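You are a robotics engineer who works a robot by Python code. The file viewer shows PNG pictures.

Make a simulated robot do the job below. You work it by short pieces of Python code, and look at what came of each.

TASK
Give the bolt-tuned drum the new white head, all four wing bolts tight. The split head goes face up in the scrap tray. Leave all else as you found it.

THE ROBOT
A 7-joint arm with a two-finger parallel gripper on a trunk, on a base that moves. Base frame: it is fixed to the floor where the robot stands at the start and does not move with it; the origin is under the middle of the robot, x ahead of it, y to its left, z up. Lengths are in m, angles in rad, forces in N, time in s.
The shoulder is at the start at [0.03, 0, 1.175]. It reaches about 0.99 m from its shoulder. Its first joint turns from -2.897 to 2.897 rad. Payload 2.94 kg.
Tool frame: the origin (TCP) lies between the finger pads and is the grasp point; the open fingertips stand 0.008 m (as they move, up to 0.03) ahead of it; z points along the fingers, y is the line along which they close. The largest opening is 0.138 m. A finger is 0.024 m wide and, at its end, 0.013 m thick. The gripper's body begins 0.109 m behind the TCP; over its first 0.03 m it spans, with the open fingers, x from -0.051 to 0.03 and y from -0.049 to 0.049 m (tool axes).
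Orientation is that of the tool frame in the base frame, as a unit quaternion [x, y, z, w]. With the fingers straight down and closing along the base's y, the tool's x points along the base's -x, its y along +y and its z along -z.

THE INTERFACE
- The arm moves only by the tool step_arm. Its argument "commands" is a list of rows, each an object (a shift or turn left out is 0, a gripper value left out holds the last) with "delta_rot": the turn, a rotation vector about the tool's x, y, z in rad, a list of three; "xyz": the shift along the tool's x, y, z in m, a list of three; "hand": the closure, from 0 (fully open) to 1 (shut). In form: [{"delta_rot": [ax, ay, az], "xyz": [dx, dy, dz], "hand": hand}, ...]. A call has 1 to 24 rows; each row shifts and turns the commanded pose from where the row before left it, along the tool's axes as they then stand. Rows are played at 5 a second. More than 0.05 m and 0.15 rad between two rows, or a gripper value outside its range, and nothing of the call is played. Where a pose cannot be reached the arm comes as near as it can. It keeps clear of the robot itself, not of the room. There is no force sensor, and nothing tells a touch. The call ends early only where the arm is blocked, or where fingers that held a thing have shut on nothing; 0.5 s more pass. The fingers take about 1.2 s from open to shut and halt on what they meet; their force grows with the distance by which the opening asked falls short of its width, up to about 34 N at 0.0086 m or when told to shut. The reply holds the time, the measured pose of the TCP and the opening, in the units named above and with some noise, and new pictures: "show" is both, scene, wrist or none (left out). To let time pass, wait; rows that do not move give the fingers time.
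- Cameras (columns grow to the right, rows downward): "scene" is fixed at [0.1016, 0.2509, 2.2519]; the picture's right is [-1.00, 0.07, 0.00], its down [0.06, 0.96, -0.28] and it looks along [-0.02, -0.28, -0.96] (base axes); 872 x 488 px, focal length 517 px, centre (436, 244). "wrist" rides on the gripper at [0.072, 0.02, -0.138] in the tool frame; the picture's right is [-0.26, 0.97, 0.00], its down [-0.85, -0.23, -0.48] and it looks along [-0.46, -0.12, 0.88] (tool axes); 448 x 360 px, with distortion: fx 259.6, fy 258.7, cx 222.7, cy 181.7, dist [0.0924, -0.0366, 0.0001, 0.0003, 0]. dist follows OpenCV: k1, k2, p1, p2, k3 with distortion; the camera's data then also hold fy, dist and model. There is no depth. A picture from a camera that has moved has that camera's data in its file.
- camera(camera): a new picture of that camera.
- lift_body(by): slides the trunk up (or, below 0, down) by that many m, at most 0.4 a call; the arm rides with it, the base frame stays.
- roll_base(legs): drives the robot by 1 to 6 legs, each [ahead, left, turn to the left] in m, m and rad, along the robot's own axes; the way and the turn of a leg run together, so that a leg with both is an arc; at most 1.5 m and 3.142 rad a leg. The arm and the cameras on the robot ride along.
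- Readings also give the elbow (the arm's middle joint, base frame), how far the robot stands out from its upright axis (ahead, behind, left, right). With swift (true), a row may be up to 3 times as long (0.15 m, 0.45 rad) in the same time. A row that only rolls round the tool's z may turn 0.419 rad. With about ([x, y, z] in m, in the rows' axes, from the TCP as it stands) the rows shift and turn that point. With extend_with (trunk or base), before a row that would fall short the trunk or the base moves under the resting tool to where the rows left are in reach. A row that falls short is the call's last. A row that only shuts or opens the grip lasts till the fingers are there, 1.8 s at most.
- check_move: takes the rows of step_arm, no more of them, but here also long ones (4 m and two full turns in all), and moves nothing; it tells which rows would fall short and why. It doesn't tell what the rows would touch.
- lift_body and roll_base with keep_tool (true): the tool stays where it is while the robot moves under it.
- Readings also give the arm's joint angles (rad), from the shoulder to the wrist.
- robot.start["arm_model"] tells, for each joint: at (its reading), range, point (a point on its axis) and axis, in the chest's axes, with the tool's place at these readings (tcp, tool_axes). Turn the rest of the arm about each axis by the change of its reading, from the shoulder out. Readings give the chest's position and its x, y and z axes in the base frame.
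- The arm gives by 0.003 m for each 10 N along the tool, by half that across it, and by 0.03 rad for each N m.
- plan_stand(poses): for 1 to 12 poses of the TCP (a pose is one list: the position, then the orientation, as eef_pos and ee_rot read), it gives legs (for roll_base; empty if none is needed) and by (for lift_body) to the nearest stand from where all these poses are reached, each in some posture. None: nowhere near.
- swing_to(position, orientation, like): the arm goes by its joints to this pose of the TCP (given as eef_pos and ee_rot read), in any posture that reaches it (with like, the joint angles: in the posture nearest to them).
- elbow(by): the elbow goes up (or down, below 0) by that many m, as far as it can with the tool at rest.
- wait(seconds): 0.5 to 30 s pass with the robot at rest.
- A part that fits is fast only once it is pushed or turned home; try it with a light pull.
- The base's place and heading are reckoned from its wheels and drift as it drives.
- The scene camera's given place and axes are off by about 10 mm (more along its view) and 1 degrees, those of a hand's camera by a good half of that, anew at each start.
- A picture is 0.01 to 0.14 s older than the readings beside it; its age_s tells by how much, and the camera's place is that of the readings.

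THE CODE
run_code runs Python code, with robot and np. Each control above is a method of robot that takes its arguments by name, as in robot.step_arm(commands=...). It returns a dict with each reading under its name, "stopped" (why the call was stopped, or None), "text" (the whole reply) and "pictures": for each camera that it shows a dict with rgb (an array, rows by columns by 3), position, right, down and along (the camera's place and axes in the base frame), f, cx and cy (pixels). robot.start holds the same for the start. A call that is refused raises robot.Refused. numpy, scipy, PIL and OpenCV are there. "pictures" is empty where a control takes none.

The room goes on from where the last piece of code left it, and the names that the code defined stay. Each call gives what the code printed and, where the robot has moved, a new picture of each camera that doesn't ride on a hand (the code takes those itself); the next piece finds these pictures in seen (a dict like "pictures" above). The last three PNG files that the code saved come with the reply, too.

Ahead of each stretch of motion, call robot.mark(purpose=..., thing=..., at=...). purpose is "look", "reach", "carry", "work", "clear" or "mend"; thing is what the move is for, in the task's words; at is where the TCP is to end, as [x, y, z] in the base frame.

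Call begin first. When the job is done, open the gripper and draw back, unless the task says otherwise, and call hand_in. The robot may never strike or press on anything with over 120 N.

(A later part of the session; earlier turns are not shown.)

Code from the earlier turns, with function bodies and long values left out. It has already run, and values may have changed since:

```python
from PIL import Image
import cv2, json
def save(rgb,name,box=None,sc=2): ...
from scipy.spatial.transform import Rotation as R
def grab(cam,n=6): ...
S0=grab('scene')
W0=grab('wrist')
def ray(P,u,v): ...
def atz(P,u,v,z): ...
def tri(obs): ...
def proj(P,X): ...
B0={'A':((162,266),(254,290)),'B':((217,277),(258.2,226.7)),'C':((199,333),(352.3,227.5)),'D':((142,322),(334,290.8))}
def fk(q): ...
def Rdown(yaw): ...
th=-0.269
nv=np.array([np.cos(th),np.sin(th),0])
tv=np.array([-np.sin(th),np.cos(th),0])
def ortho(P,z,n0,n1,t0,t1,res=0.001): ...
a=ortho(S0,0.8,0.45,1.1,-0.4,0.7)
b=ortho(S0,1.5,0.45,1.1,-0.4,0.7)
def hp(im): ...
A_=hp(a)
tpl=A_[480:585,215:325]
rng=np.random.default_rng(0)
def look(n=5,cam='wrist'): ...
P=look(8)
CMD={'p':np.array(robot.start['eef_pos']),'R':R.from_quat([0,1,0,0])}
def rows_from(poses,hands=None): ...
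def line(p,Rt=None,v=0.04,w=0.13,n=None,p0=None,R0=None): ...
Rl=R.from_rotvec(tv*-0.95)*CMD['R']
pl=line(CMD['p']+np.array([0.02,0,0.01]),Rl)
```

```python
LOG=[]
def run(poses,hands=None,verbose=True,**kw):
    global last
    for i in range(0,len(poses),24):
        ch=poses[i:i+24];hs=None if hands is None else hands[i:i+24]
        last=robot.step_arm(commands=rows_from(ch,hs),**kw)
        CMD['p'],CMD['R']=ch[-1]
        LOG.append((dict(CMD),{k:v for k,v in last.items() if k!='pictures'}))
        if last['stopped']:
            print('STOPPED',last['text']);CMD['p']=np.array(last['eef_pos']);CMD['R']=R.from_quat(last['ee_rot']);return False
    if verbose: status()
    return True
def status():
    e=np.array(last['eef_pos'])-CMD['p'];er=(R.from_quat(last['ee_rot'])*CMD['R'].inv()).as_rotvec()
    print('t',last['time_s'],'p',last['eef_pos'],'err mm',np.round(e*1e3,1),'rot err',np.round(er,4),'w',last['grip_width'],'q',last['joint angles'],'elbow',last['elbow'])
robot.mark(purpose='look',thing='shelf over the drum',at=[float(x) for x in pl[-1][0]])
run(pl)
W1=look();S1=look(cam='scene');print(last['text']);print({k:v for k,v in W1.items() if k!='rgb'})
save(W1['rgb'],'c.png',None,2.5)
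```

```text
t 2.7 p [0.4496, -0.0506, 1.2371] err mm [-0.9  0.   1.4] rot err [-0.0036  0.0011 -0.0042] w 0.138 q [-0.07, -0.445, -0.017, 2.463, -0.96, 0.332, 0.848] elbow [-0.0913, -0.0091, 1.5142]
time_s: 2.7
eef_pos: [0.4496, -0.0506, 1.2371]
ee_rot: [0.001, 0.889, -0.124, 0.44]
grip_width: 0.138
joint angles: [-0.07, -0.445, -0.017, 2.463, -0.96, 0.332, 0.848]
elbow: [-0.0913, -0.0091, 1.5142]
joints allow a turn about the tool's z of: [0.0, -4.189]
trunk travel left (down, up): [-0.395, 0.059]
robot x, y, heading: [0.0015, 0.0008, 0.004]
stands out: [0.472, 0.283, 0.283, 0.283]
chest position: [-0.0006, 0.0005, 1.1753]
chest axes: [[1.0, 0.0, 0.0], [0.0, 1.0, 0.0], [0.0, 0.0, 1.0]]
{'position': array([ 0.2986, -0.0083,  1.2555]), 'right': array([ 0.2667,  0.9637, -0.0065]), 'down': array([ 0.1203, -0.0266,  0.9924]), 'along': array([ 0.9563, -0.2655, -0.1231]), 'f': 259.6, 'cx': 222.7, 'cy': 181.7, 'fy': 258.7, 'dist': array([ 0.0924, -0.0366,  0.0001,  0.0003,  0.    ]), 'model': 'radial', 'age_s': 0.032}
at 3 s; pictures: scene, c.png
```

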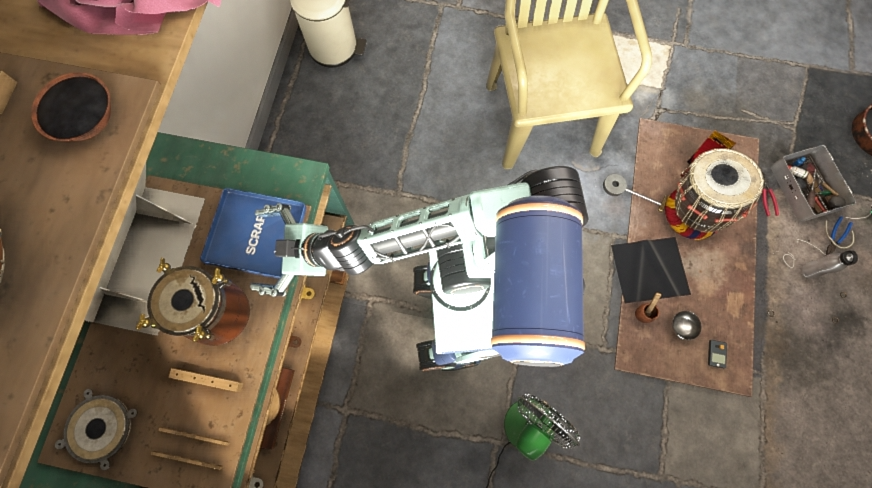

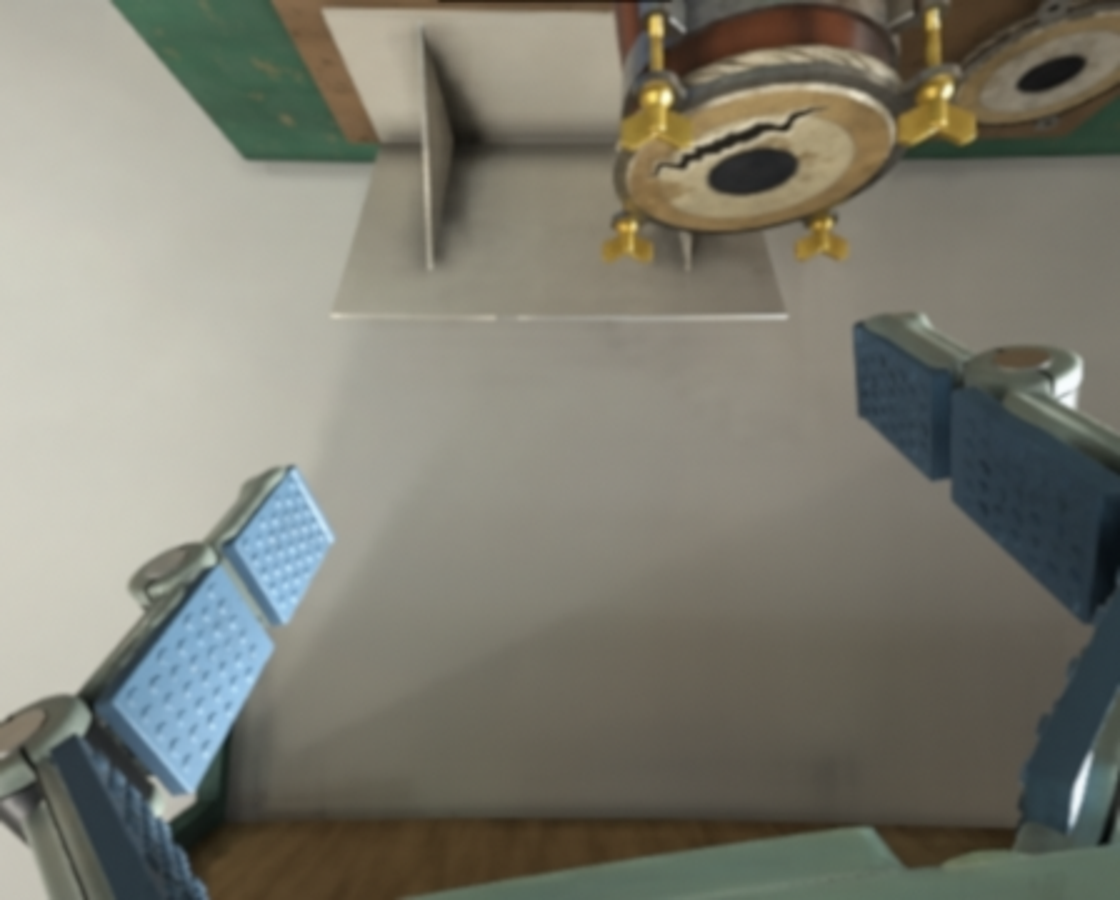

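```python
def nt(p): return np.array([p@nv,p@tv,p[2]])
def show(nm,obs):
    p,e=tri(obs);print(nm,p,'nt',nt(p),np.round(np.array(e)*1e3,1));return p
f=1/2.5
pw=show('bench back corner',[(W0,251*f,738*f),(W1,244*f,158*f)])
show('board top R',[(W0,296*f,855*f),(W1,332*f,316*f)])
show('plate corner',[(W0,375*f,589*f),(W1,324*f,9*f),(S1,205,198)])
show('plate corner',[(W0,375*f,589*f),(W1,324*f,9*f)])
show('drum',[(W0,741*f,636*f),(W1,753*f,171*f)])
show('drum',[(W0,741*f,636*f),(W1,753*f,171*f),(S0,182.3,300)])
show('new',[(W0,987*f,647*f),(W1,1051*f,73*f)])
show('new',[(W0,987*f,647*f),(W1,1051*f,73*f),(S0,95.7,428.3)])
for k,uv in dict(A=(627,250),B=(657,128),C=(938,123),D=(822,247)).items():
    show(k,[(W0,*B0[k][1]),(W1,uv[0]*f,uv[1]*f)]);show(k,[(W0,*B0[k][1]),(W1,uv[0]*f,uv[1]*f),(S0,*B0[k][0])])
for u,v in((230,820),(600,820),(1000,827)):
    o,d=ray(W1,u*f,v*f);print('junction',nt(o+d*((pw-o)@nv)/(d@nv)))
save(W1['rgb'],'c.png',(230,0,448,120),6)
save(S1['rgb'],'a.png',(120,160,340,360),5)
```

```text
bench back corner [ 0.9674 -0.6125  0.7738] nt [ 1.0954 -0.3334  0.7738] [0.5 0.5]
board top R [ 0.8003 -0.3598  1.0583] nt [ 0.8672 -0.1341  1.0583] [0.4 0.4]
plate corner [ 0.7659 -0.3597  0.791 ] nt [ 0.834  -0.1432  0.791 ] [5.1 4.7 9.8]
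plate corner [ 0.7712 -0.3577  0.787 ] nt [ 0.8385 -0.1398  0.787 ] [0.2 0.2]
drum [0.697  0.0039 1.0326] nt [0.6709 0.189  1.0326] [0.3 0.3]
drum [0.684  0.0002 1.0433] nt [0.6594 0.182  1.0433] [2.4 4.6 5.7]
new [1.0129 0.2873 0.804 ] nt [0.9002 0.5462 0.804 ] [0.6 0.6]
new [0.9922 0.2762 0.8204] nt [0.8831 0.53   0.8204] [2.1 3.1 3.4]
A [ 0.7372 -0.0799  1.0544] nt [0.7319 0.1189 1.0544] [0.4 0.4]
A [ 0.7316 -0.0819  1.0585] nt [0.7271 0.1155 1.0585] [2.2 3.6 5.6]
B [ 0.6071 -0.0445  1.0532] nt [0.5971 0.1184 1.0532] [1.1 1.1]
B [ 0.5988 -0.0463  1.0613] nt [0.5896 0.1145 1.0613] [1.6 4.4 5.1]
C [0.6427 0.0871 1.0533] nt [0.5964 0.2548 1.0533] [0.3 0.3]
C [0.6308 0.0813 1.0637] nt [0.5865 0.246  1.0637] [1.9 3.8 3.5]
D [0.7729 0.0508 1.0533] nt [0.7316 0.2544 1.0533] [0.3 0.3]
D [0.7653 0.0475 1.0586] nt [0.7252 0.2491 1.0586] [1.5 3.2 4.4]
junction [ 1.0954 -0.2961  1.5752]
junction [1.0954 0.1219 1.5774]
junction [1.0954 0.567  1.573 ]
at 3 s; pictures: c.png, a.png
```

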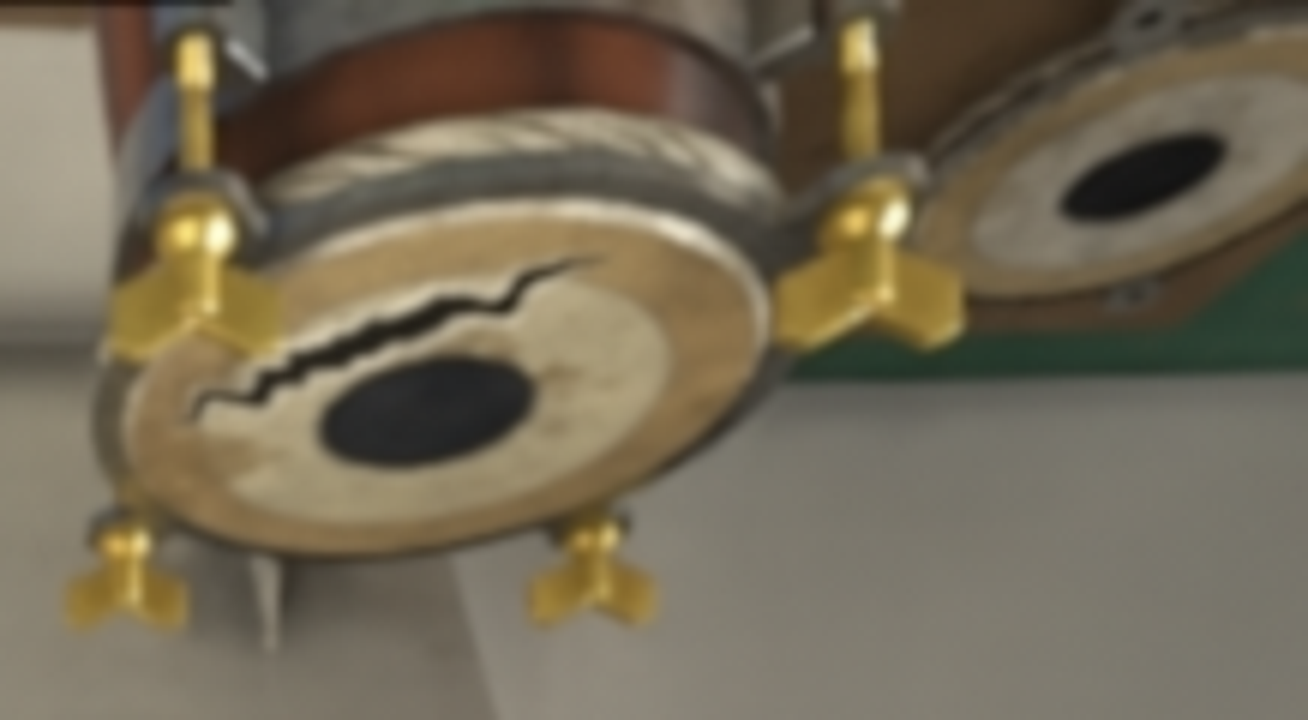

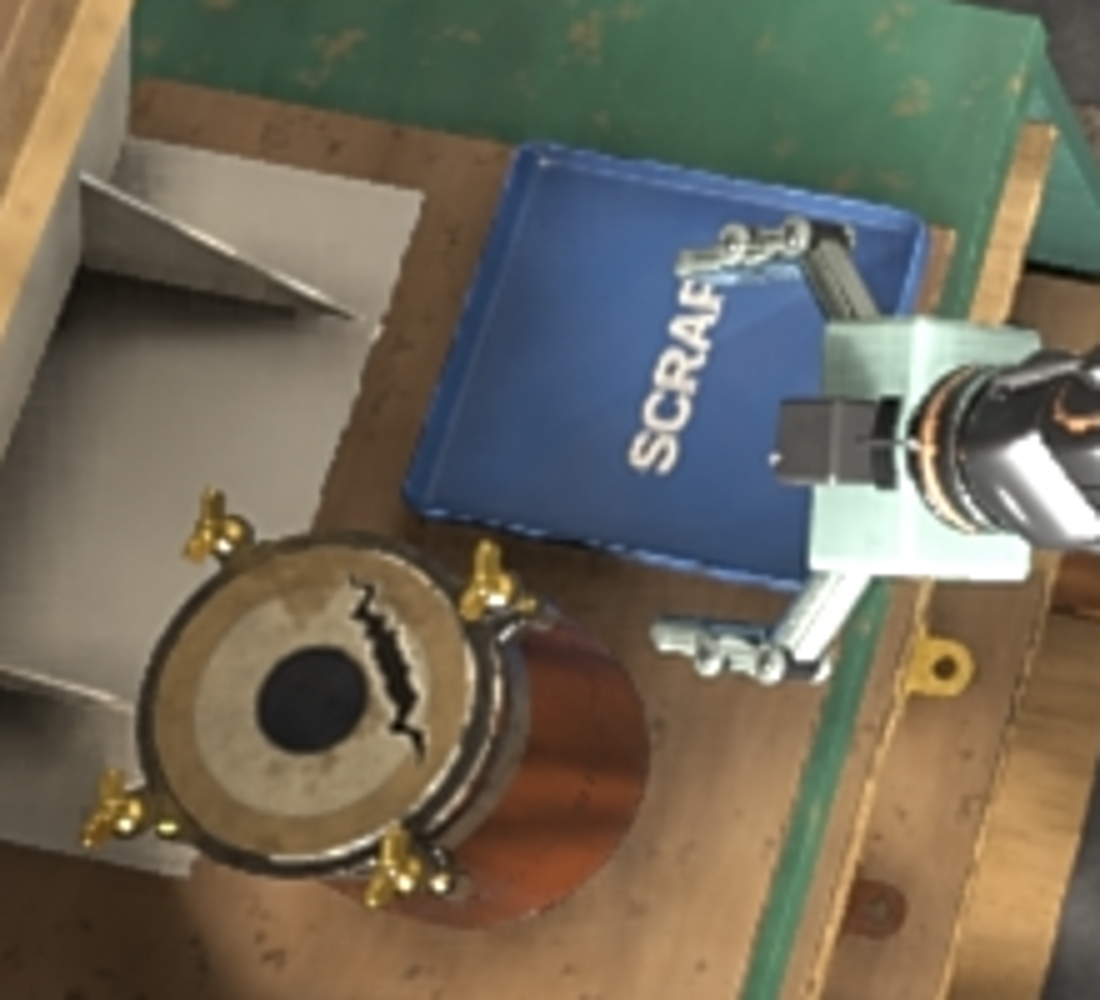

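```python
goal=0.175*nv+0.30*tv
dth=th-0.004
d=R.from_euler('z',-(0.004+dth/2)).apply(goal-np.array([0.0015,0.0008,0]))/np.sinc(dth/2/np.pi)
tcp_end=goal+R.from_euler('z',dth).apply(CMD['p'])
robot.mark(purpose='reach',thing='wing bolts of the bolt-tuned drum',at=[float(x) for x in tcp_end])
last=robot.roll_base(legs=[[float(d[0]),float(d[1]),float(dth)]]);print(last['text']);print(goal)
CMD['p']=np.array(last['eef_pos']);CMD['R']=R.from_quat(last['ee_rot'])
W2=look();print({k:v for k,v in W2.items() if k!='rgb'});save(W2['rgb'],'c.png',None,2.5)
```

```text
time_s: 6.5
eef_pos: [0.665, 0.0748, 1.2361]
ee_rot: [0.126, 0.88, -0.185, 0.418]
grip_width: 0.138
joint angles: [-0.127, -0.445, -0.065, 2.464, -1.007, 0.351, 0.888]
elbow: [0.1556, 0.2601, 1.5124]
trunk travel left (down, up): [-0.395, 0.059]
robot x, y, heading: [0.2513, 0.2463, -0.285]
stands out: [0.472, 0.283, 0.283, 0.283]
chest position: [0.2489, 0.2492, 1.173]
chest axes: [[0.9598, -0.2808, 0.0002], [0.2808, 0.9598, 0.0001], [-0.0003, 0.0, 1.0]]
[0.2484 0.2427 0.    ]
{'position': array([0.5329, 0.1561, 1.2549]), 'right': array([ 0.5262,  0.8503, -0.0067]), 'down': array([ 0.108 , -0.059 ,  0.9924]), 'along': array([ 0.8435, -0.5229, -0.1229]), 'f': 259.6, 'cx': 222.7, 'cy': 181.7, 'fy': 258.7, 'dist': array([ 0.0924, -0.0366,  0.0001,  0.0003,  0.    ]), 'model': 'radial', 'age_s': 0.036}
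at 7 s; pictures: scene, c.png
```

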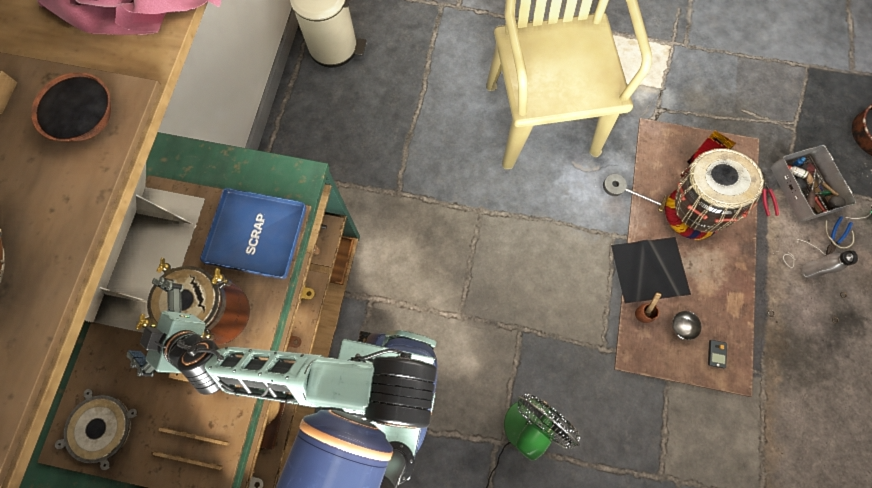

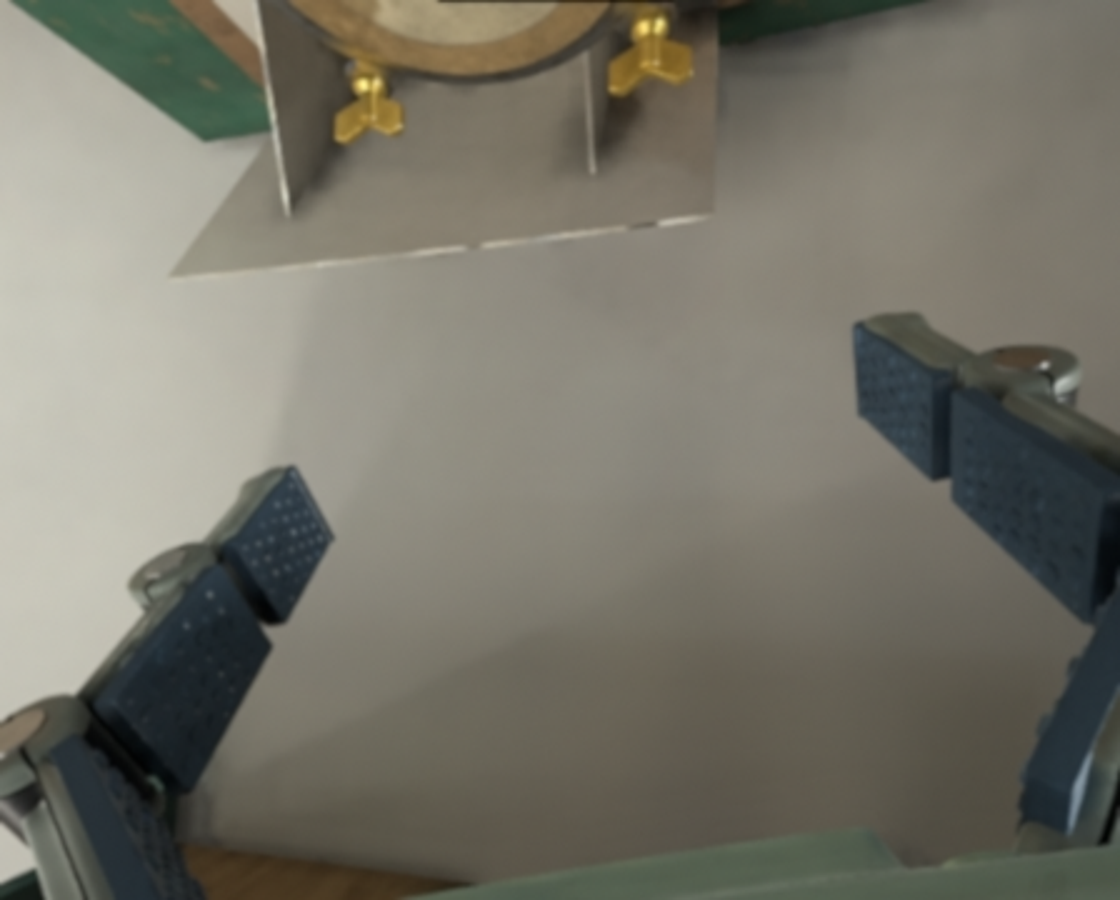

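```python
BP={'A':np.array([0.7372,-0.0799]),'B':np.array([0.6071,-0.0445]),'C':np.array([0.6427,0.0871]),'D':np.array([0.7729,0.0508])}
pl=line([*BP['C'],1.135],Rdown(th-np.pi/2))
print(len(pl),robot.check_move(commands=rows_from(pl))['text'])
V={'W0':W0,'W1':W1,'W2':W2}
def snap(name,n=5):
    P=look(n);P['p']=np.array(last['eef_pos']);P['R']=R.from_quat(last['ee_rot']);P['w']=last['grip_width'];P['cmd']=dict(CMD);P['q']=last['joint angles'];V[name]=P;return P
robot.mark(purpose='reach',thing='first wing bolt',at=[*map(float,BP['C']),1.073])
k=int(len(pl)*0.6)
run(pl[:k],[0.6]*k);P=snap('W3');save(P['rgb'],'a.png',None,2.5)
run(pl[k:]);P=snap('W4');save(P['rgb'],'b.png',None,2.5);print(last['text'])
```

```text
14 every row is in reach
t 8.7 p [0.6516, 0.0819, 1.1769] err mm [-0.7  0.1 -1.4] rot err [-0.0038  0.0006  0.0023] w 0.0558 q [-0.374, -0.133, -0.251, 2.124, -0.471, 0.901, 1.299] elbow [0.2616, 0.2312, 1.5364]
t 10.4 p [0.6438, 0.0874, 1.1338] err mm [ 1.1  0.3 -1.2] rot err [ 0.004 -0.002 -0.002] w 0.0558 q [-0.239, 0.101, -0.38, 1.932, 0.045, 1.117, 1.398] elbow [0.3469, 0.2244, 1.5323]
time_s: 10.4
eef_pos: [0.6438, 0.0874, 1.1338]
ee_rot: [0.796, 0.605, 0.002, -0.001]
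grip_width: 0.0558
joint angles: [-0.239, 0.101, -0.38, 1.932, 0.045, 1.117, 1.398]
elbow: [0.3469, 0.2244, 1.5323]
joints allow a turn about the tool's z of: [1.571, -4.363]
trunk travel left (down, up): [-0.395, 0.059]
robot x, y, heading: [0.2516, 0.2465, -0.285]
stands out: [0.474, 0.283, 0.283, 0.283]
chest position: [0.2492, 0.2496, 1.1731]
chest axes: [[0.9597, -0.2809, 0.0002], [0.2809, 0.9597, -0.0001], [-0.0002, 0.0002, 1.0]]
at 10 s; pictures: scene, a.png, b.png
```

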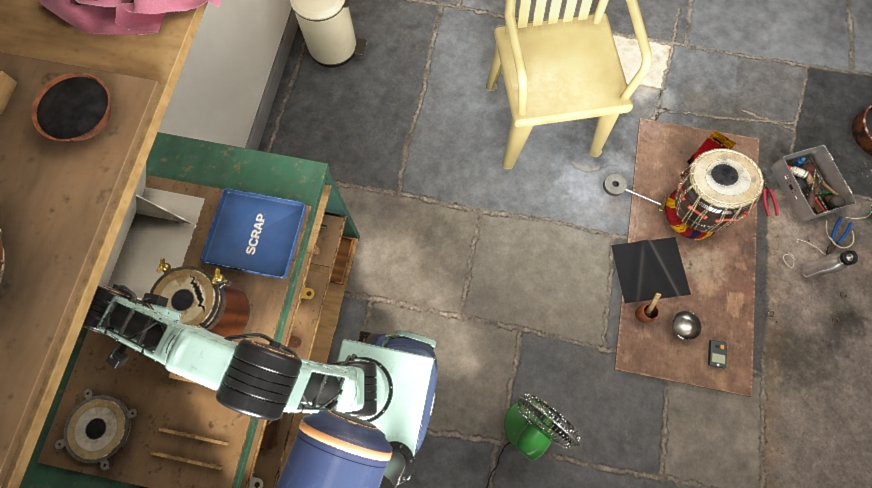

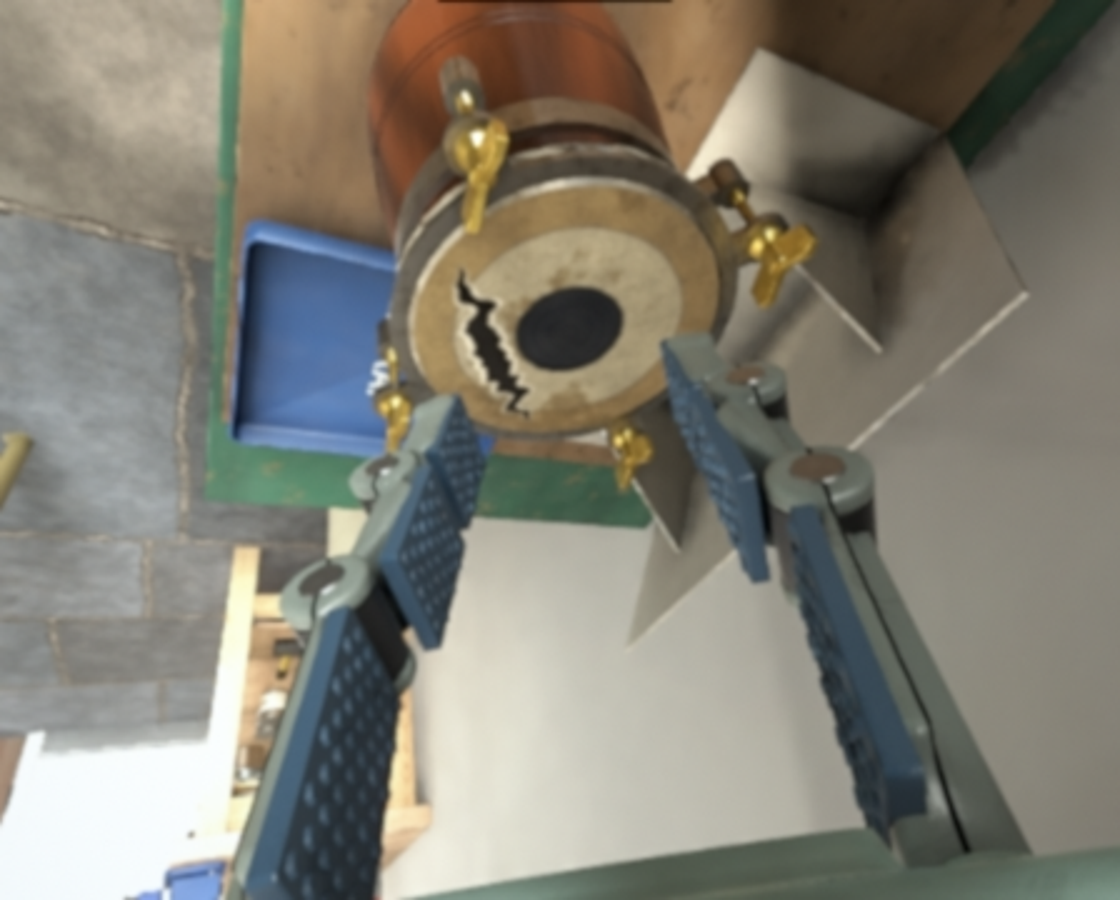

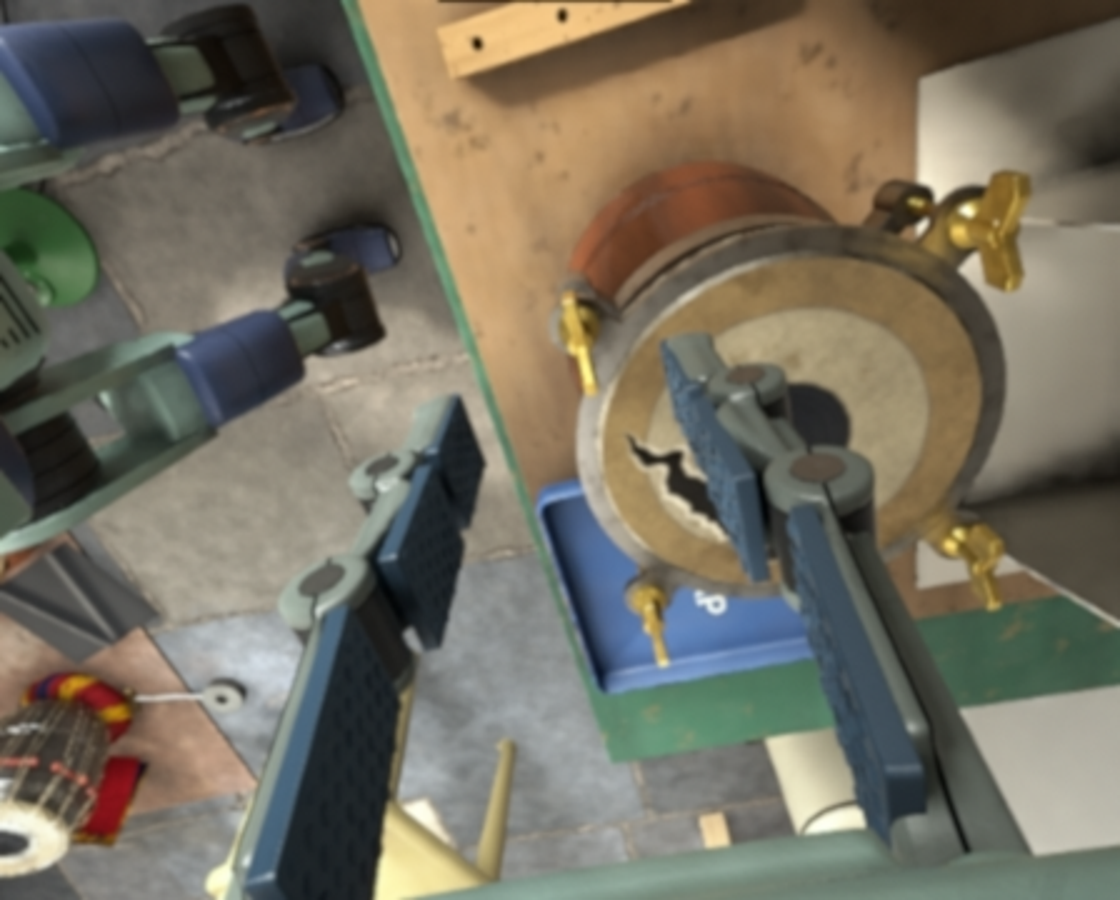

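```python
for k in('W3','W4'):
    P=V[k];print(P['R'].inv().apply(P['position']-P['p']),P['R'].inv().apply(np.array([P['right'],P['down'],P['along']])))
from PIL import ImageDraw
def crop(P,c,h=30,sc=8,pts=None,gain=1.0,grid=True,hw=None):
    hw=hw or h
    x0,y0=int(round(c[0]))-hw,int(round(c[1]))-h
    im=Image.fromarray(np.clip(P['rgb']*gain,0,255).astype(np.uint8)).crop((x0,y0,x0+2*hw,y0+2*h)).resize((2*hw*sc,2*h*sc),Image.BICUBIC)
    d=ImageDraw.Draw(im)
    # pixel coordinate u = index of pixel centre
    if grid:
        for u in range((x0//10+1)*10,x0+2*hw,10): X=(u-x0+.5)*sc;d.line([X,0,X,8],fill='red');d.text((X+2,8),str(u),fill='red')
        for v in range((y0//10+1)*10,y0+2*h,10): Y=(v-y0+.5)*sc;d.line([0,Y,8,Y],fill='red');d.text((10,Y-5),str(v),fill='red')
        for u in range((x0//10+1)*10,x0+2*hw,10):
            for v in range((y0//10+1)*10,y0+2*h,10):
                X=(u-x0+.5)*sc;Y=(v-y0+.5)*sc;d.ellipse([X-1,Y-1,X+1,Y+1],fill='red')
    if pts is not None:
        for u,v in pts:
            X=(u-x0+.5)*sc;Y=(v-y0+.5)*sc;d.ellipse([X-1.5,Y-1.5,X+1.5,Y+1.5],fill=(0,255,255))
    return im
def sheet(ims,name,cols=2):
    w=max(i.width for i in ims);h=max(i.height for i in ims);rows=(len(ims)+cols-1)//cols
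    S=Image.new('RGB',(w*cols,h*rows))
    for i,im in enumerate(ims): S.paste(im,((i%cols)*w,(i//cols)*h))
    S.save(name)
sheet([crop(W1,(112,215),40,7),crop(W0,(360,158),40,7,gain=1.3),crop(V['W4'],(182,185),40,7,gain=1.5),crop(V['W4'],(280,160),40,7,gain=1.5)],'a.png')
```

```text
[ 0.072   0.0216 -0.1394] [[-0.2619  0.965  -0.0005]
 [-0.8493 -0.2308 -0.4748]
 [-0.4583 -0.124   0.8801]]
[ 0.0712  0.0194 -0.1388] [[-0.263   0.9648  0.0019]
 [-0.8482 -0.2303 -0.477 ]
 [-0.4596 -0.1271  0.879 ]]
at 10 s; pictures: a.png
```

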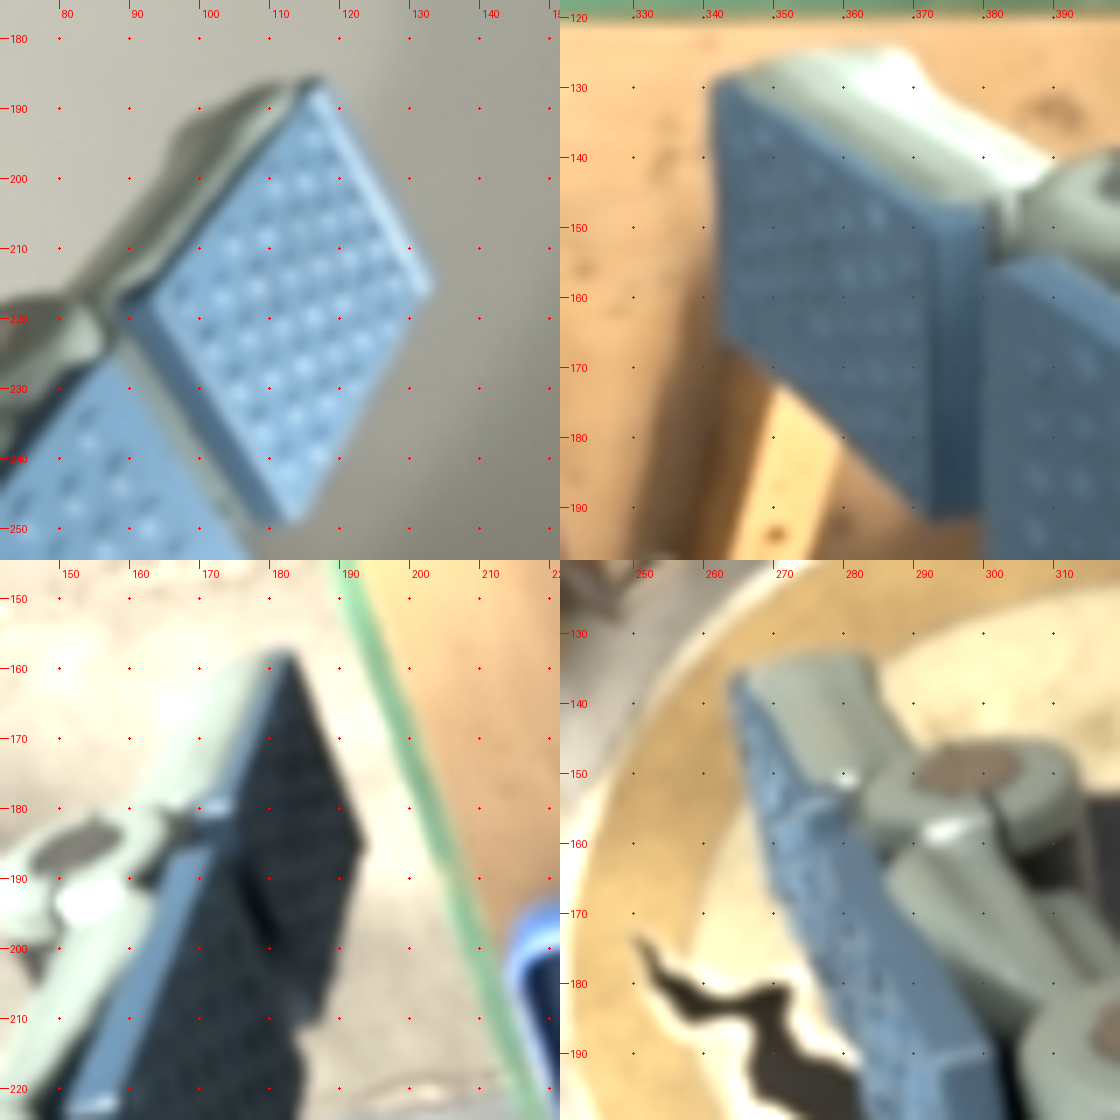

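```python
from scipy.optimize import least_squares
a_=np.radians(15.23);b_=np.radians(28.44)
RM0=R.from_matrix(np.array([[-np.sin(a_),np.cos(a_),0],[-np.cos(b_)*np.cos(a_),-np.cos(b_)*np.sin(a_),-np.sin(b_)],[-np.sin(b_)*np.cos(a_),-np.sin(b_)*np.sin(a_),np.cos(b_)]]).T)
PM0=np.array([0.07196,0.0196,-0.1377])
def toolpose(P):
    Rc=R.from_matrix(np.array([P['right'],P['down'],P['along']]).T);Rt=Rc*RM0.inv()
    return P['position']-Rt.apply(PM0),Rt
for k in V:
    p,Rt=toolpose(V[k]);print(k,p,Rt.as_quat(),(p-V[k]['cmd']['p'],(Rt*V[k]['cmd']['R'].inv()).as_rotvec()) if 'cmd' in V[k] else '')
CAL=np.zeros(6)
def camof(p,Rt,P,cal):
    Rc=(Rt*RM0*R.from_rotvec(cal[3:])).as_matrix()
    Q=dict(P);Q['position']=p+Rt.apply(PM0+cal[:3]);Q['right'],Q['down'],Q['along']=Rc.T;return Q
def cc(P,cal=None):
    if isinstance(P,str):P=V[P]
    return camof(*toolpose(P),P,CAL if cal is None else cal)
def toolcam(P=W0,cal=None): return camof(np.zeros(3),R.identity(),P,CAL if cal is None else cal)
FING=[(0,-1,1,0,117,185.3),(0,-1,-1,0,133.8,215.3),(0,-1,1,1,93,217),(0,-1,-1,1,113,250.5),(0,1,1,0,341,129),(0,1,-1,0,343,166),(0,1,1,1,372.5,149.5),(0,1,-1,1,372.5,192),
(1,-1,1,0,183,157),(1,-1,-1,0,194,185),(1,-1,1,1,175,181.5),(1,-1,-1,1,187,211),(1,1,1,0,263.8,135.5),(1,1,1,1,274.5,157)]
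def fres(cal,g):
    hw,L,z0,z1,y0,y1,t0,t1=g
    X=np.array([[sx*hw,sy*((y0,y1)[i]+b*(t0,t1)[i]),(z0,z1)[i]-b*L] for i,sy,sx,b,u,v in FING])
    r=(proj(toolcam(W0,cal),X)-np.array(FING)[:,4:]).ravel()/0.6
    return np.r_[r,(hw-.012)/.0005,(z0-.008)/.001,(y0-.069)/.0007,(y1-.0279)/.0007,t0/.001,t1/.001]
g0=np.array([.012,.025,.008,.028,.069,.028,0,0])
o=least_squares(lambda x:np.r_[fres(x[:6],x[6:]),x[:3]/.005,x[3:6]/.01],np.r_[np.zeros(6),g0],x_scale=1e-3)
print(o.x*1e3,np.round(o.fun,1));print(np.sqrt(np.diag(np.linalg.inv(o.jac.T@o.jac)))*1e3)
CAL=o.x[:6].copy()
```

```text
W0 [ 0.4285 -0.0519  1.226 ] [-0.0001  1.     -0.0002 -0.0001] 
W1 [ 0.4483 -0.0499  1.2362] [ 0.0004  0.889  -0.124   0.4407] 
W2 [0.665  0.0742 1.2357] [ 0.1262  0.88   -0.1852  0.4187] 
W3 [0.6532 0.0834 1.1784] [ 0.5566  0.8012 -0.0893  0.2006] (array([0.0009, 0.0016, 0.0001]), array([-0.0023,  0.0006,  0.0034]))
W4 [0.6431 0.0867 1.1349] [ 0.7963  0.605   0.0013 -0.0018] (array([ 0.0004, -0.0004, -0.0001]), array([ 0.0043,  0.0001, -0.0024]))
[ 0.859  -3.6952  0.5204 -0.7732  3.8965  3.9033 11.6133 33.076   7.9792
 28.412  69.0182 28.1932  0.8504  0.8235] [ 0.6  0.7 -1.2 -1.2 -0.1  0.6  0.9 -1.1 -0.2 -0.1 -0.2 -1.7  0.4  1.1
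  0.6  1.1  0.2  0.7 -0.3  1.1 -1.  -2.   0.9  1.9  0.   1.5 -0.9 -2.5
 -0.8 -0.   0.   0.4  0.9  0.8  0.2 -0.7  0.1 -0.1  0.4  0.4]
[1.2506 0.9318 1.6968 7.2445 5.2292 1.7759 0.1538 0.6091 0.9821 1.1291
 0.6134 0.3296 0.3476 0.3077]
at 10 s; pictures: none, as the robot has not moved
```

```python
def fmask(P):
    m=np.full((360,448),255,np.uint8);w=P.get('w',0.138)
    if w>0.1: polys=[[(0,270),(45,225),(95,182),(120,180),(138,215),(115,260),(80,320),(90,360),(0,360)],[(336,122),(372,120),(436,135),(448,165),(448,360),(400,345),(405,300),(428,250),(338,170)]]
    elif w>0.04: polys=[[(165,155),(187,153),(198,185),(182,260),(168,290),(157,360),(84,360),(110,228),(138,182)],[(260,131),(288,128),(318,145),(354,180),(356,225),(418,345),(352,350),(312,245),(295,235),(266,172)]]
    else: polys=[[(195,145),(255,128),(290,145),(330,180),(340,225),(418,345),(340,350),(240,200),(210,270),(170,360),(84,360),(125,228),(160,182)]]
    polys+=[[(150,360),(345,326),(448,334),(448,360)],[(170,0),(275,0),(275,4),(170,4)]]
    for p in polys: cv2.fillPoly(m,[np.array(p,np.int32)],0)
    return m
def patch(Q,X,h,res,mask=None):
    s=(np.arange(-h,h+1))*res;A,B=np.meshgrid(s,s)
    pts=X+np.stack([A,B,0*A],-1).reshape(-1,3)
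    if ((pts-Q['position'])@Q['along']).min()<0.02: return None
    uv=proj(Q,pts).reshape(2*h+1,2*h+1,2).astype(np.float32)
    H,Wd=Q['g'].shape
    d=(X-Q['position']);d/=np.linalg.norm(d)
    if d@Q['along']<0.62: return None
    if uv.min()<1 or uv[...,0].max()>Wd-2 or uv[...,1].max()>H-2: return None
    if mask is not None and cv2.remap(mask,uv[...,0],uv[...,1],cv2.INTER_NEAREST).min()==0: return None
    return cv2.remap(Q['g'],uv[...,0],uv[...,1],cv2.INTER_CUBIC)
def gray(P): return np.log(P['rgb'].mean(2).astype(np.float32)+20)
ims=[]
for k in('W0','W1','W3','W4'):
    ims.append(Image.fromarray(ortho(cc(k),1.033,0.54,0.80,0.06,0.32,0.0005)))
sheet(ims,'a.png')
ims=[]
for k in('W0','W3','W4'):
    ims.append(Image.fromarray(ortho(cc(k),0.785,0.48,1.1,-0.35,0.5,0.00125)))
sheet(ims,'b.png')
sheet([crop(V[k],proj(cc(k),[*BP[b],1.048])[0],28,7) for k,b in(('W3','C'),('W4','C'),('W1','C'),('W3','D'),('W4','D'),('W2','D'),('W2','A'),('W4','A'),('W4','B'))],'c.png',3)
```

```text
at 10 s; pictures: a.png, b.png, c.png
```

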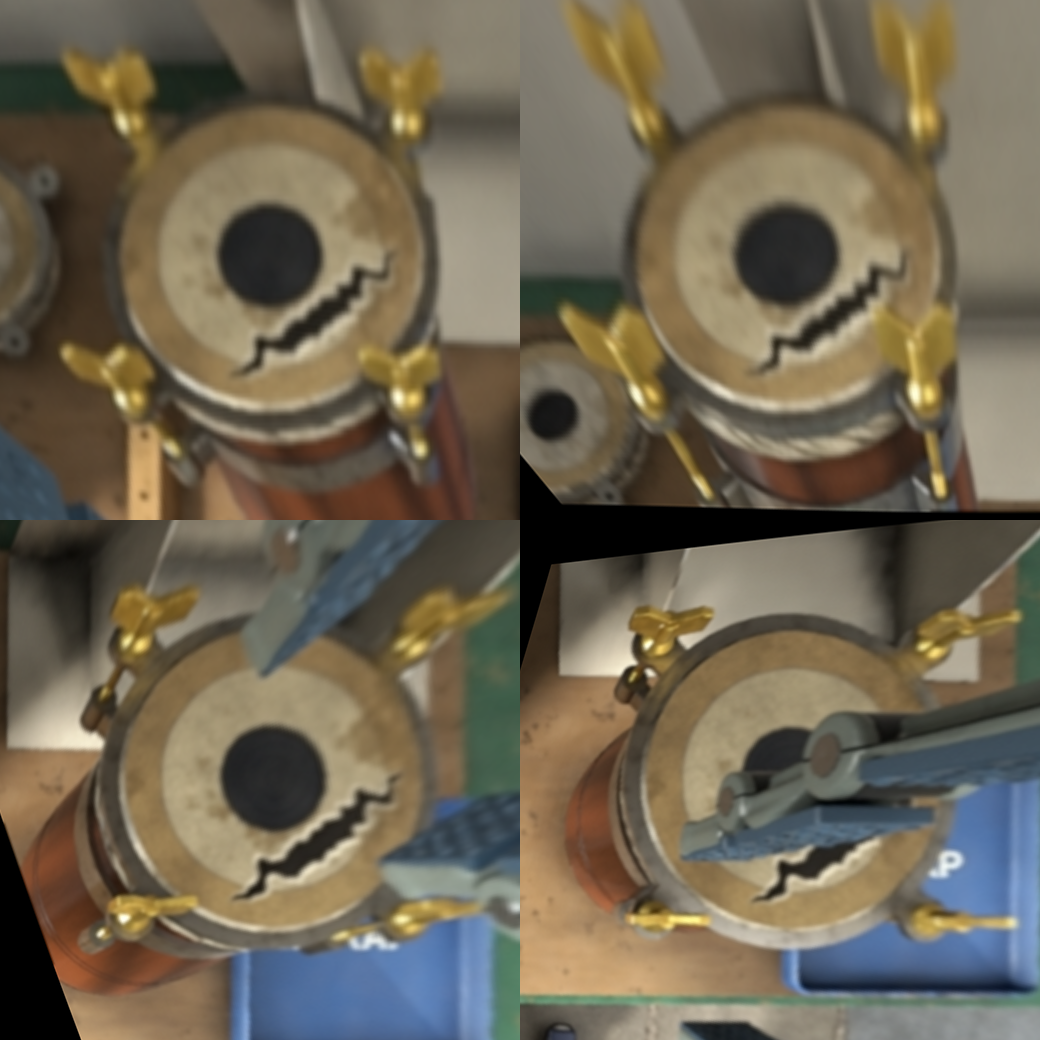

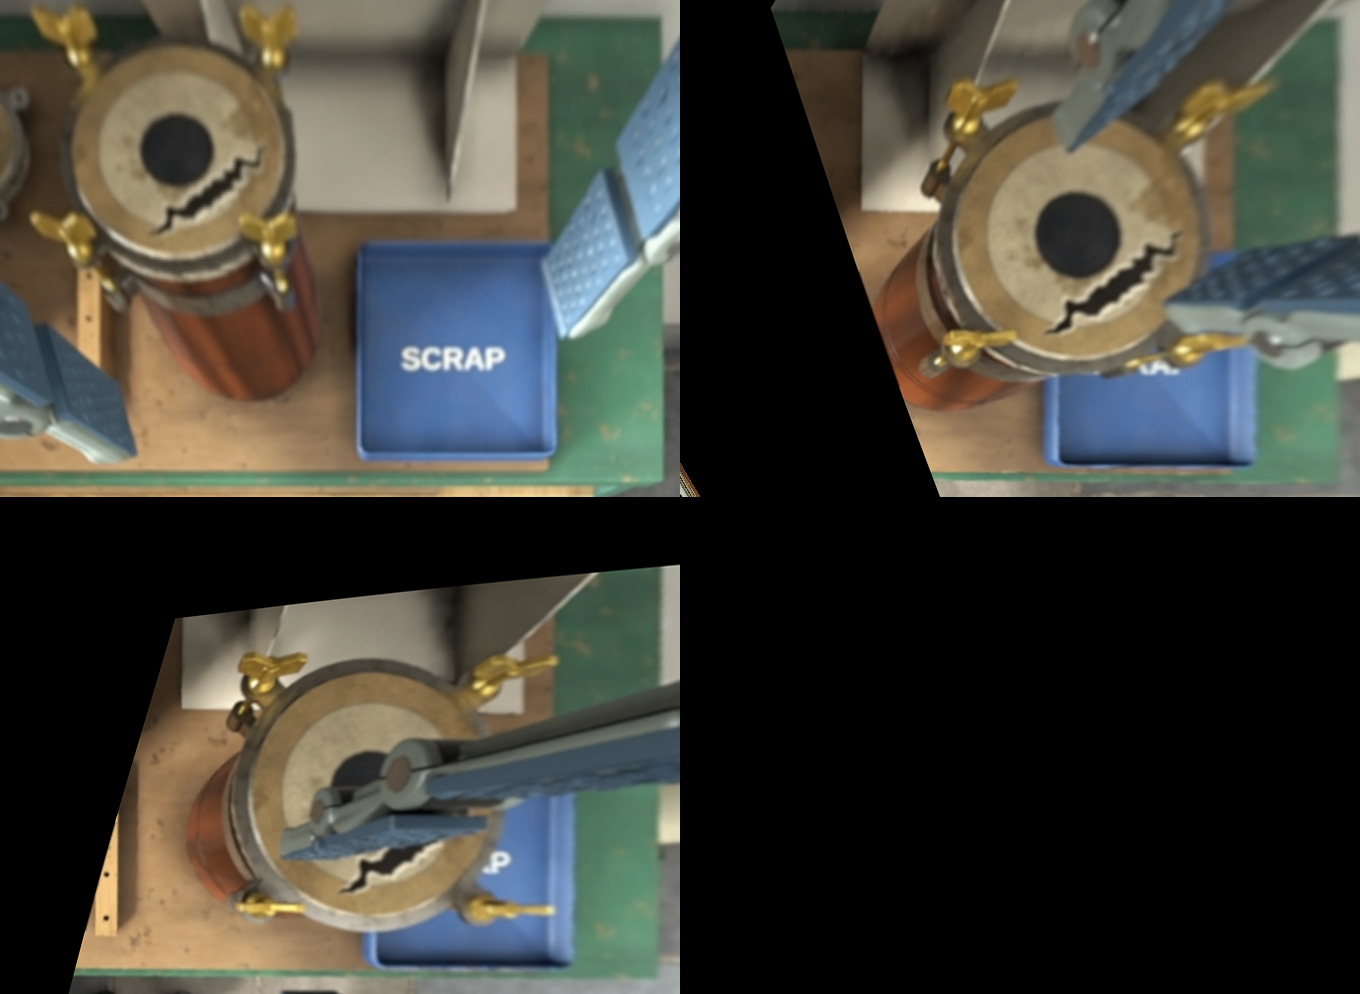

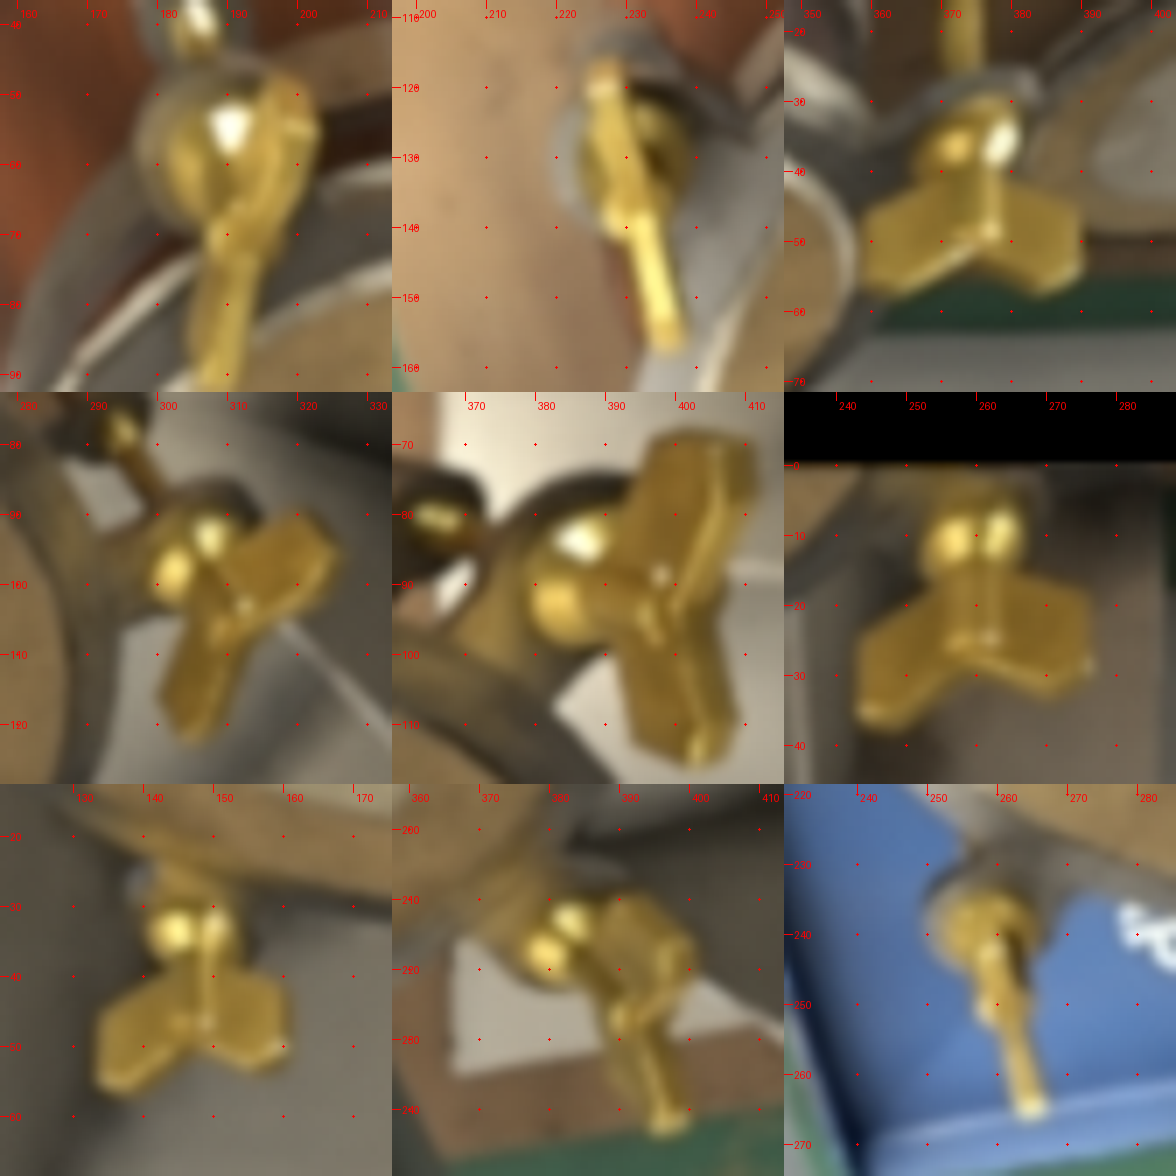

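```python
from scipy.ndimage import map_coordinates,gaussian_filter1d
def circ_edges(Q,c,r,sign,chan=(0,0,1),span=0.005,N=48,mask=None,thr=4,Rh=None,ang=None):
    img=Q['rgb']@np.array(chan,float);out=[]
    for a in (np.arange(N)*2*np.pi/N if ang is None else ang):
        rs=r+np.linspace(-span,span,41);e=np.array([np.cos(a),np.sin(a),0])
        if Rh is not None:e=Rh.apply(e)
        X=c+rs[:,None]*e
        if ((X-Q['position'])@Q['along']/np.linalg.norm(X-Q['position'],axis=1)).min()<0.62: continue
        uv=proj(Q,X)
        if uv.min()<2 or uv[:,0].max()>img.shape[1]-3 or uv[:,1].max()>img.shape[0]-3: continue
        if mask is not None and mask[uv[:,1].astype(int),uv[:,0].astype(int)].min()==0: continue
        pr=map_coordinates(img,[uv[:,1],uv[:,0]],order=1);g=sign*gaussian_filter1d(pr,2.5,order=1)
        i=g.argmax()
        if i<3 or i>37 or g[i]*10<thr: continue
        d=0.5*(g[i-1]-g[i+1])/(g[i-1]-2*g[i]+g[i+1]);out.append(uv[i]+d*(uv[i+1]-uv[i-1])/2)
    return np.array(out).reshape(-1,2)
def und(P,uv):
    K=np.array([[P['f'],0,P['cx']],[0,P['fy'],P['cy']],[0,0,1]])
    return cv2.undistortPoints(np.array(uv,float).reshape(-1,1,2),K,np.array(P['dist'],float)).reshape(-1,2)
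def atzN(Q,xy,z):
    d=xy[:,:1]*Q['right']+xy[:,1:]*Q['down']+Q['along'];return Q['position']+d*((z-Q['position'][2])/d[:,2])[:,None]
c0=0.671*nv+0.184*tv+np.array([0,0,1.033])
ED={}
for k in V:
    ED[k]=[circ_edges(cc(k),c0,0.0255,1,mask=fmask(V[k]),thr=20),circ_edges(cc(k),c0,0.0555,-1,mask=fmask(V[k]),thr=8)];print(k,[len(e) for e in ED[k]])
# point observations: name -> {view:(u,v)}
f=lambda u,v:(u/2.5-.5,v/2.5-.5)
PT={'topR':{'W0':f(295,856),'W1':f(331,318),'W2':f(168,277),'W3':f(625,650)},'topL':{'W1':f(790,319),'W2':f(715,219),'W3':f(1030,294)},
'plR':{'W0':f(374,588),'W1':f(323,8),'W4':(366,275)},'plL':{'W3':f(759,46),'W4':f(918,77)},'bb':{'W0':f(251,738),'W1':f(244,159),'W2':f(204,141)},'bf':{'W0':f(103,285),'W3':f(205,497),'W4':f(612,762)}}
COL={('W3','C'):(189,57.5),('W4','C'):(231,130.3),('W1','C'):(373.7,37),('W3','D'):(305.5,96.5),('W4','D'):(388,89.5),('W2','D'):(259.3,11),('W2','A'):(147.3,34),('W4','A'):(382.5,216.3),('W4','B'):(258.3,239.3)}
HUB={('W3','C'):(191.7,70),('W4','C'):(230.8,138),('W1','C'):(375.3,49.3),('W3','D'):(311.3,105),('W4','D'):(400,93.5),('W2','D'):(260,25.7),('W2','A'):(147.3,47),('W4','A'):(391.5,227),('W4','B'):(261,250.3)}
PT['plR']['W4']=f(917,588)
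SG={'A':(1,-1),'B':(-1,-1),'C':(-1,1),'D':(1,1)}
def boltxy(m,b):
    return m[:2]+R.from_euler('z',m[5]).apply([SG[b][0]*m[6],SG[b][1]*m[6],0])[:2]
def bundle(keys,m0):
    pn=list(PT);P0=np.array([tri([(cc(k),*uv) for k,uv in PT[n].items()])[0] for n in pn])
    tp={k:toolpose(V[k]) for k in keys};UN={k:[und(V[k],e) if len(e) else None for e in ED[k]] for k in keys if k in ED}
    def unpack(x):
        cal,g,m,od=x[:6],x[6:14],x[14:23],x[23:29];dv=x[29:29+6*len(keys)].reshape(-1,6);X=x[29+6*len(keys):].reshape(-1,3);Qs={}
        for k,d in zip(keys,dv):
            p,Rt=tp[k];p=p+d[:3];Rt=R.from_rotvec(d[3:])*Rt
            if k in('W0','W1'): Ro=R.from_rotvec(od[3:]);p=Ro.apply(p-c0)+c0+od[:3];Rt=Ro*Rt
            Qs[k]=camof(p,Rt,V[k],cal)
        return cal,g,m,od,dv,X,Qs
    def res(x):
        cal,g,m,od,dv,X,Qs=unpack(x)
        r=[fres(cal,g),cal[:3]/.005,cal[3:]/.01,od/np.array([.005,.005,.002,.002,.002,.01]),(dv/np.array([.0007]*3+[.002]*3)).ravel()]
        for k in UN:
            for j in(0,1):
                if UN[k][j] is None: continue
                Y=atzN(Qs[k],UN[k][j],m[2]);dist=np.linalg.norm(Qs[k]['position']-m[:3]);s=dist**2/(Qs[k]['position'][2]-m[2])/260*0.5
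                r.append((np.linalg.norm(Y[:,:2]-m[:2],axis=1)-m[3+j])/s)
        for n,Xp in zip(pn,X):
            for k,uv in PT[n].items():
                if k in Qs:r.append((proj(Qs[k],Xp)[0]-uv)/0.7)
        for D,z in((COL,m[7]),(HUB,m[8])):
            for (k,b),uv in D.items():
                if k in Qs:r.append((proj(Qs[k],[*boltxy(m,b),z])[0]-uv)/0.8)
        return np.concatenate(r)
    x0=np.r_[CAL,g0,m0,np.zeros(6+6*len(keys)),P0.ravel()]
    o=least_squares(res,x0,x_scale=1e-3,loss='soft_l1',max_nfev=25)
    sd=np.sqrt(np.diag(np.linalg.pinv(o.jac.T@o.jac)))
    cal,g,m,od,dv,X,Qs=unpack(o.x)
    print('cal',cal*1e3,'\nsd',sd[:6]*1e3,'\ng',g*1e3,'\nm',m,'\nsd',sd[14:23]*1e3,'\nod',od*1e3,'\ndv',dv*1e3,'rms',np.sqrt(np.mean(o.fun**2)))
    for n,Xp in zip(pn,X):print(n,nt(Xp))
    return cal,m,Qs
g0[1]=.033
cal,M,QS=bundle(list(V),np.r_[c0,.0255,.0555,th,.068,1.033,1.053])
for b in 'ABCD':print(b,boltxy(M,b))
```

```text
W0 [48, 47]
W1 [48, 46]
W2 [0, 10]
W3 [48, 40]
W4 [0, 28]
cal [ 1.6493 -3.322   0.4384 -4.7723  3.0689  3.5898] 
sd [0.7782 0.609  1.2265 2.9394 3.1549 1.7018] 
g [11.7581 32.7344  7.9645 28.8216 69.2199 28.3046  1.0423  0.9981] 
m [ 0.6949 -0.0008  1.035   0.0263  0.0553 -0.28    0.0688  1.0337  1.0509] 
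sd [0.8734 1.4515 2.1305 0.2988 0.602  4.3791 0.7789 2.195  2.0079] 
od [-1.7758 -1.0382 -0.0802  0.6901 -0.3772 -7.8668] 
dv [[-0.0873  0.342  -0.0293  0.8442  0.1537  0.7459]
 [ 0.0541 -0.3705  0.0195 -0.1884 -0.4619 -1.0402]
 [-0.1094  0.3462 -0.1164  0.2309  0.0123 -0.1792]
 [-0.0479 -0.5909 -0.3641 -0.7574  0.203  -0.0099]
 [ 0.1959  0.1656  0.5824  0.2356 -0.0597  0.4746]] rms 1.0305999495094087
topR [ 0.8659 -0.1419  1.0568]
topL [0.8691 0.2743 1.0604]
plR [ 0.8244 -0.1413  0.7973]
plL [0.8271 0.2757 0.8022]
bb [ 1.0826 -0.3355  0.7805]
bf [ 0.4962 -0.3293  0.78  ]
A [ 0.742  -0.0859]
B [ 0.6097 -0.0479]
C [0.6478 0.0844]
D [0.78   0.0464]
at 10 s; pictures: none, as the robot has not moved
```

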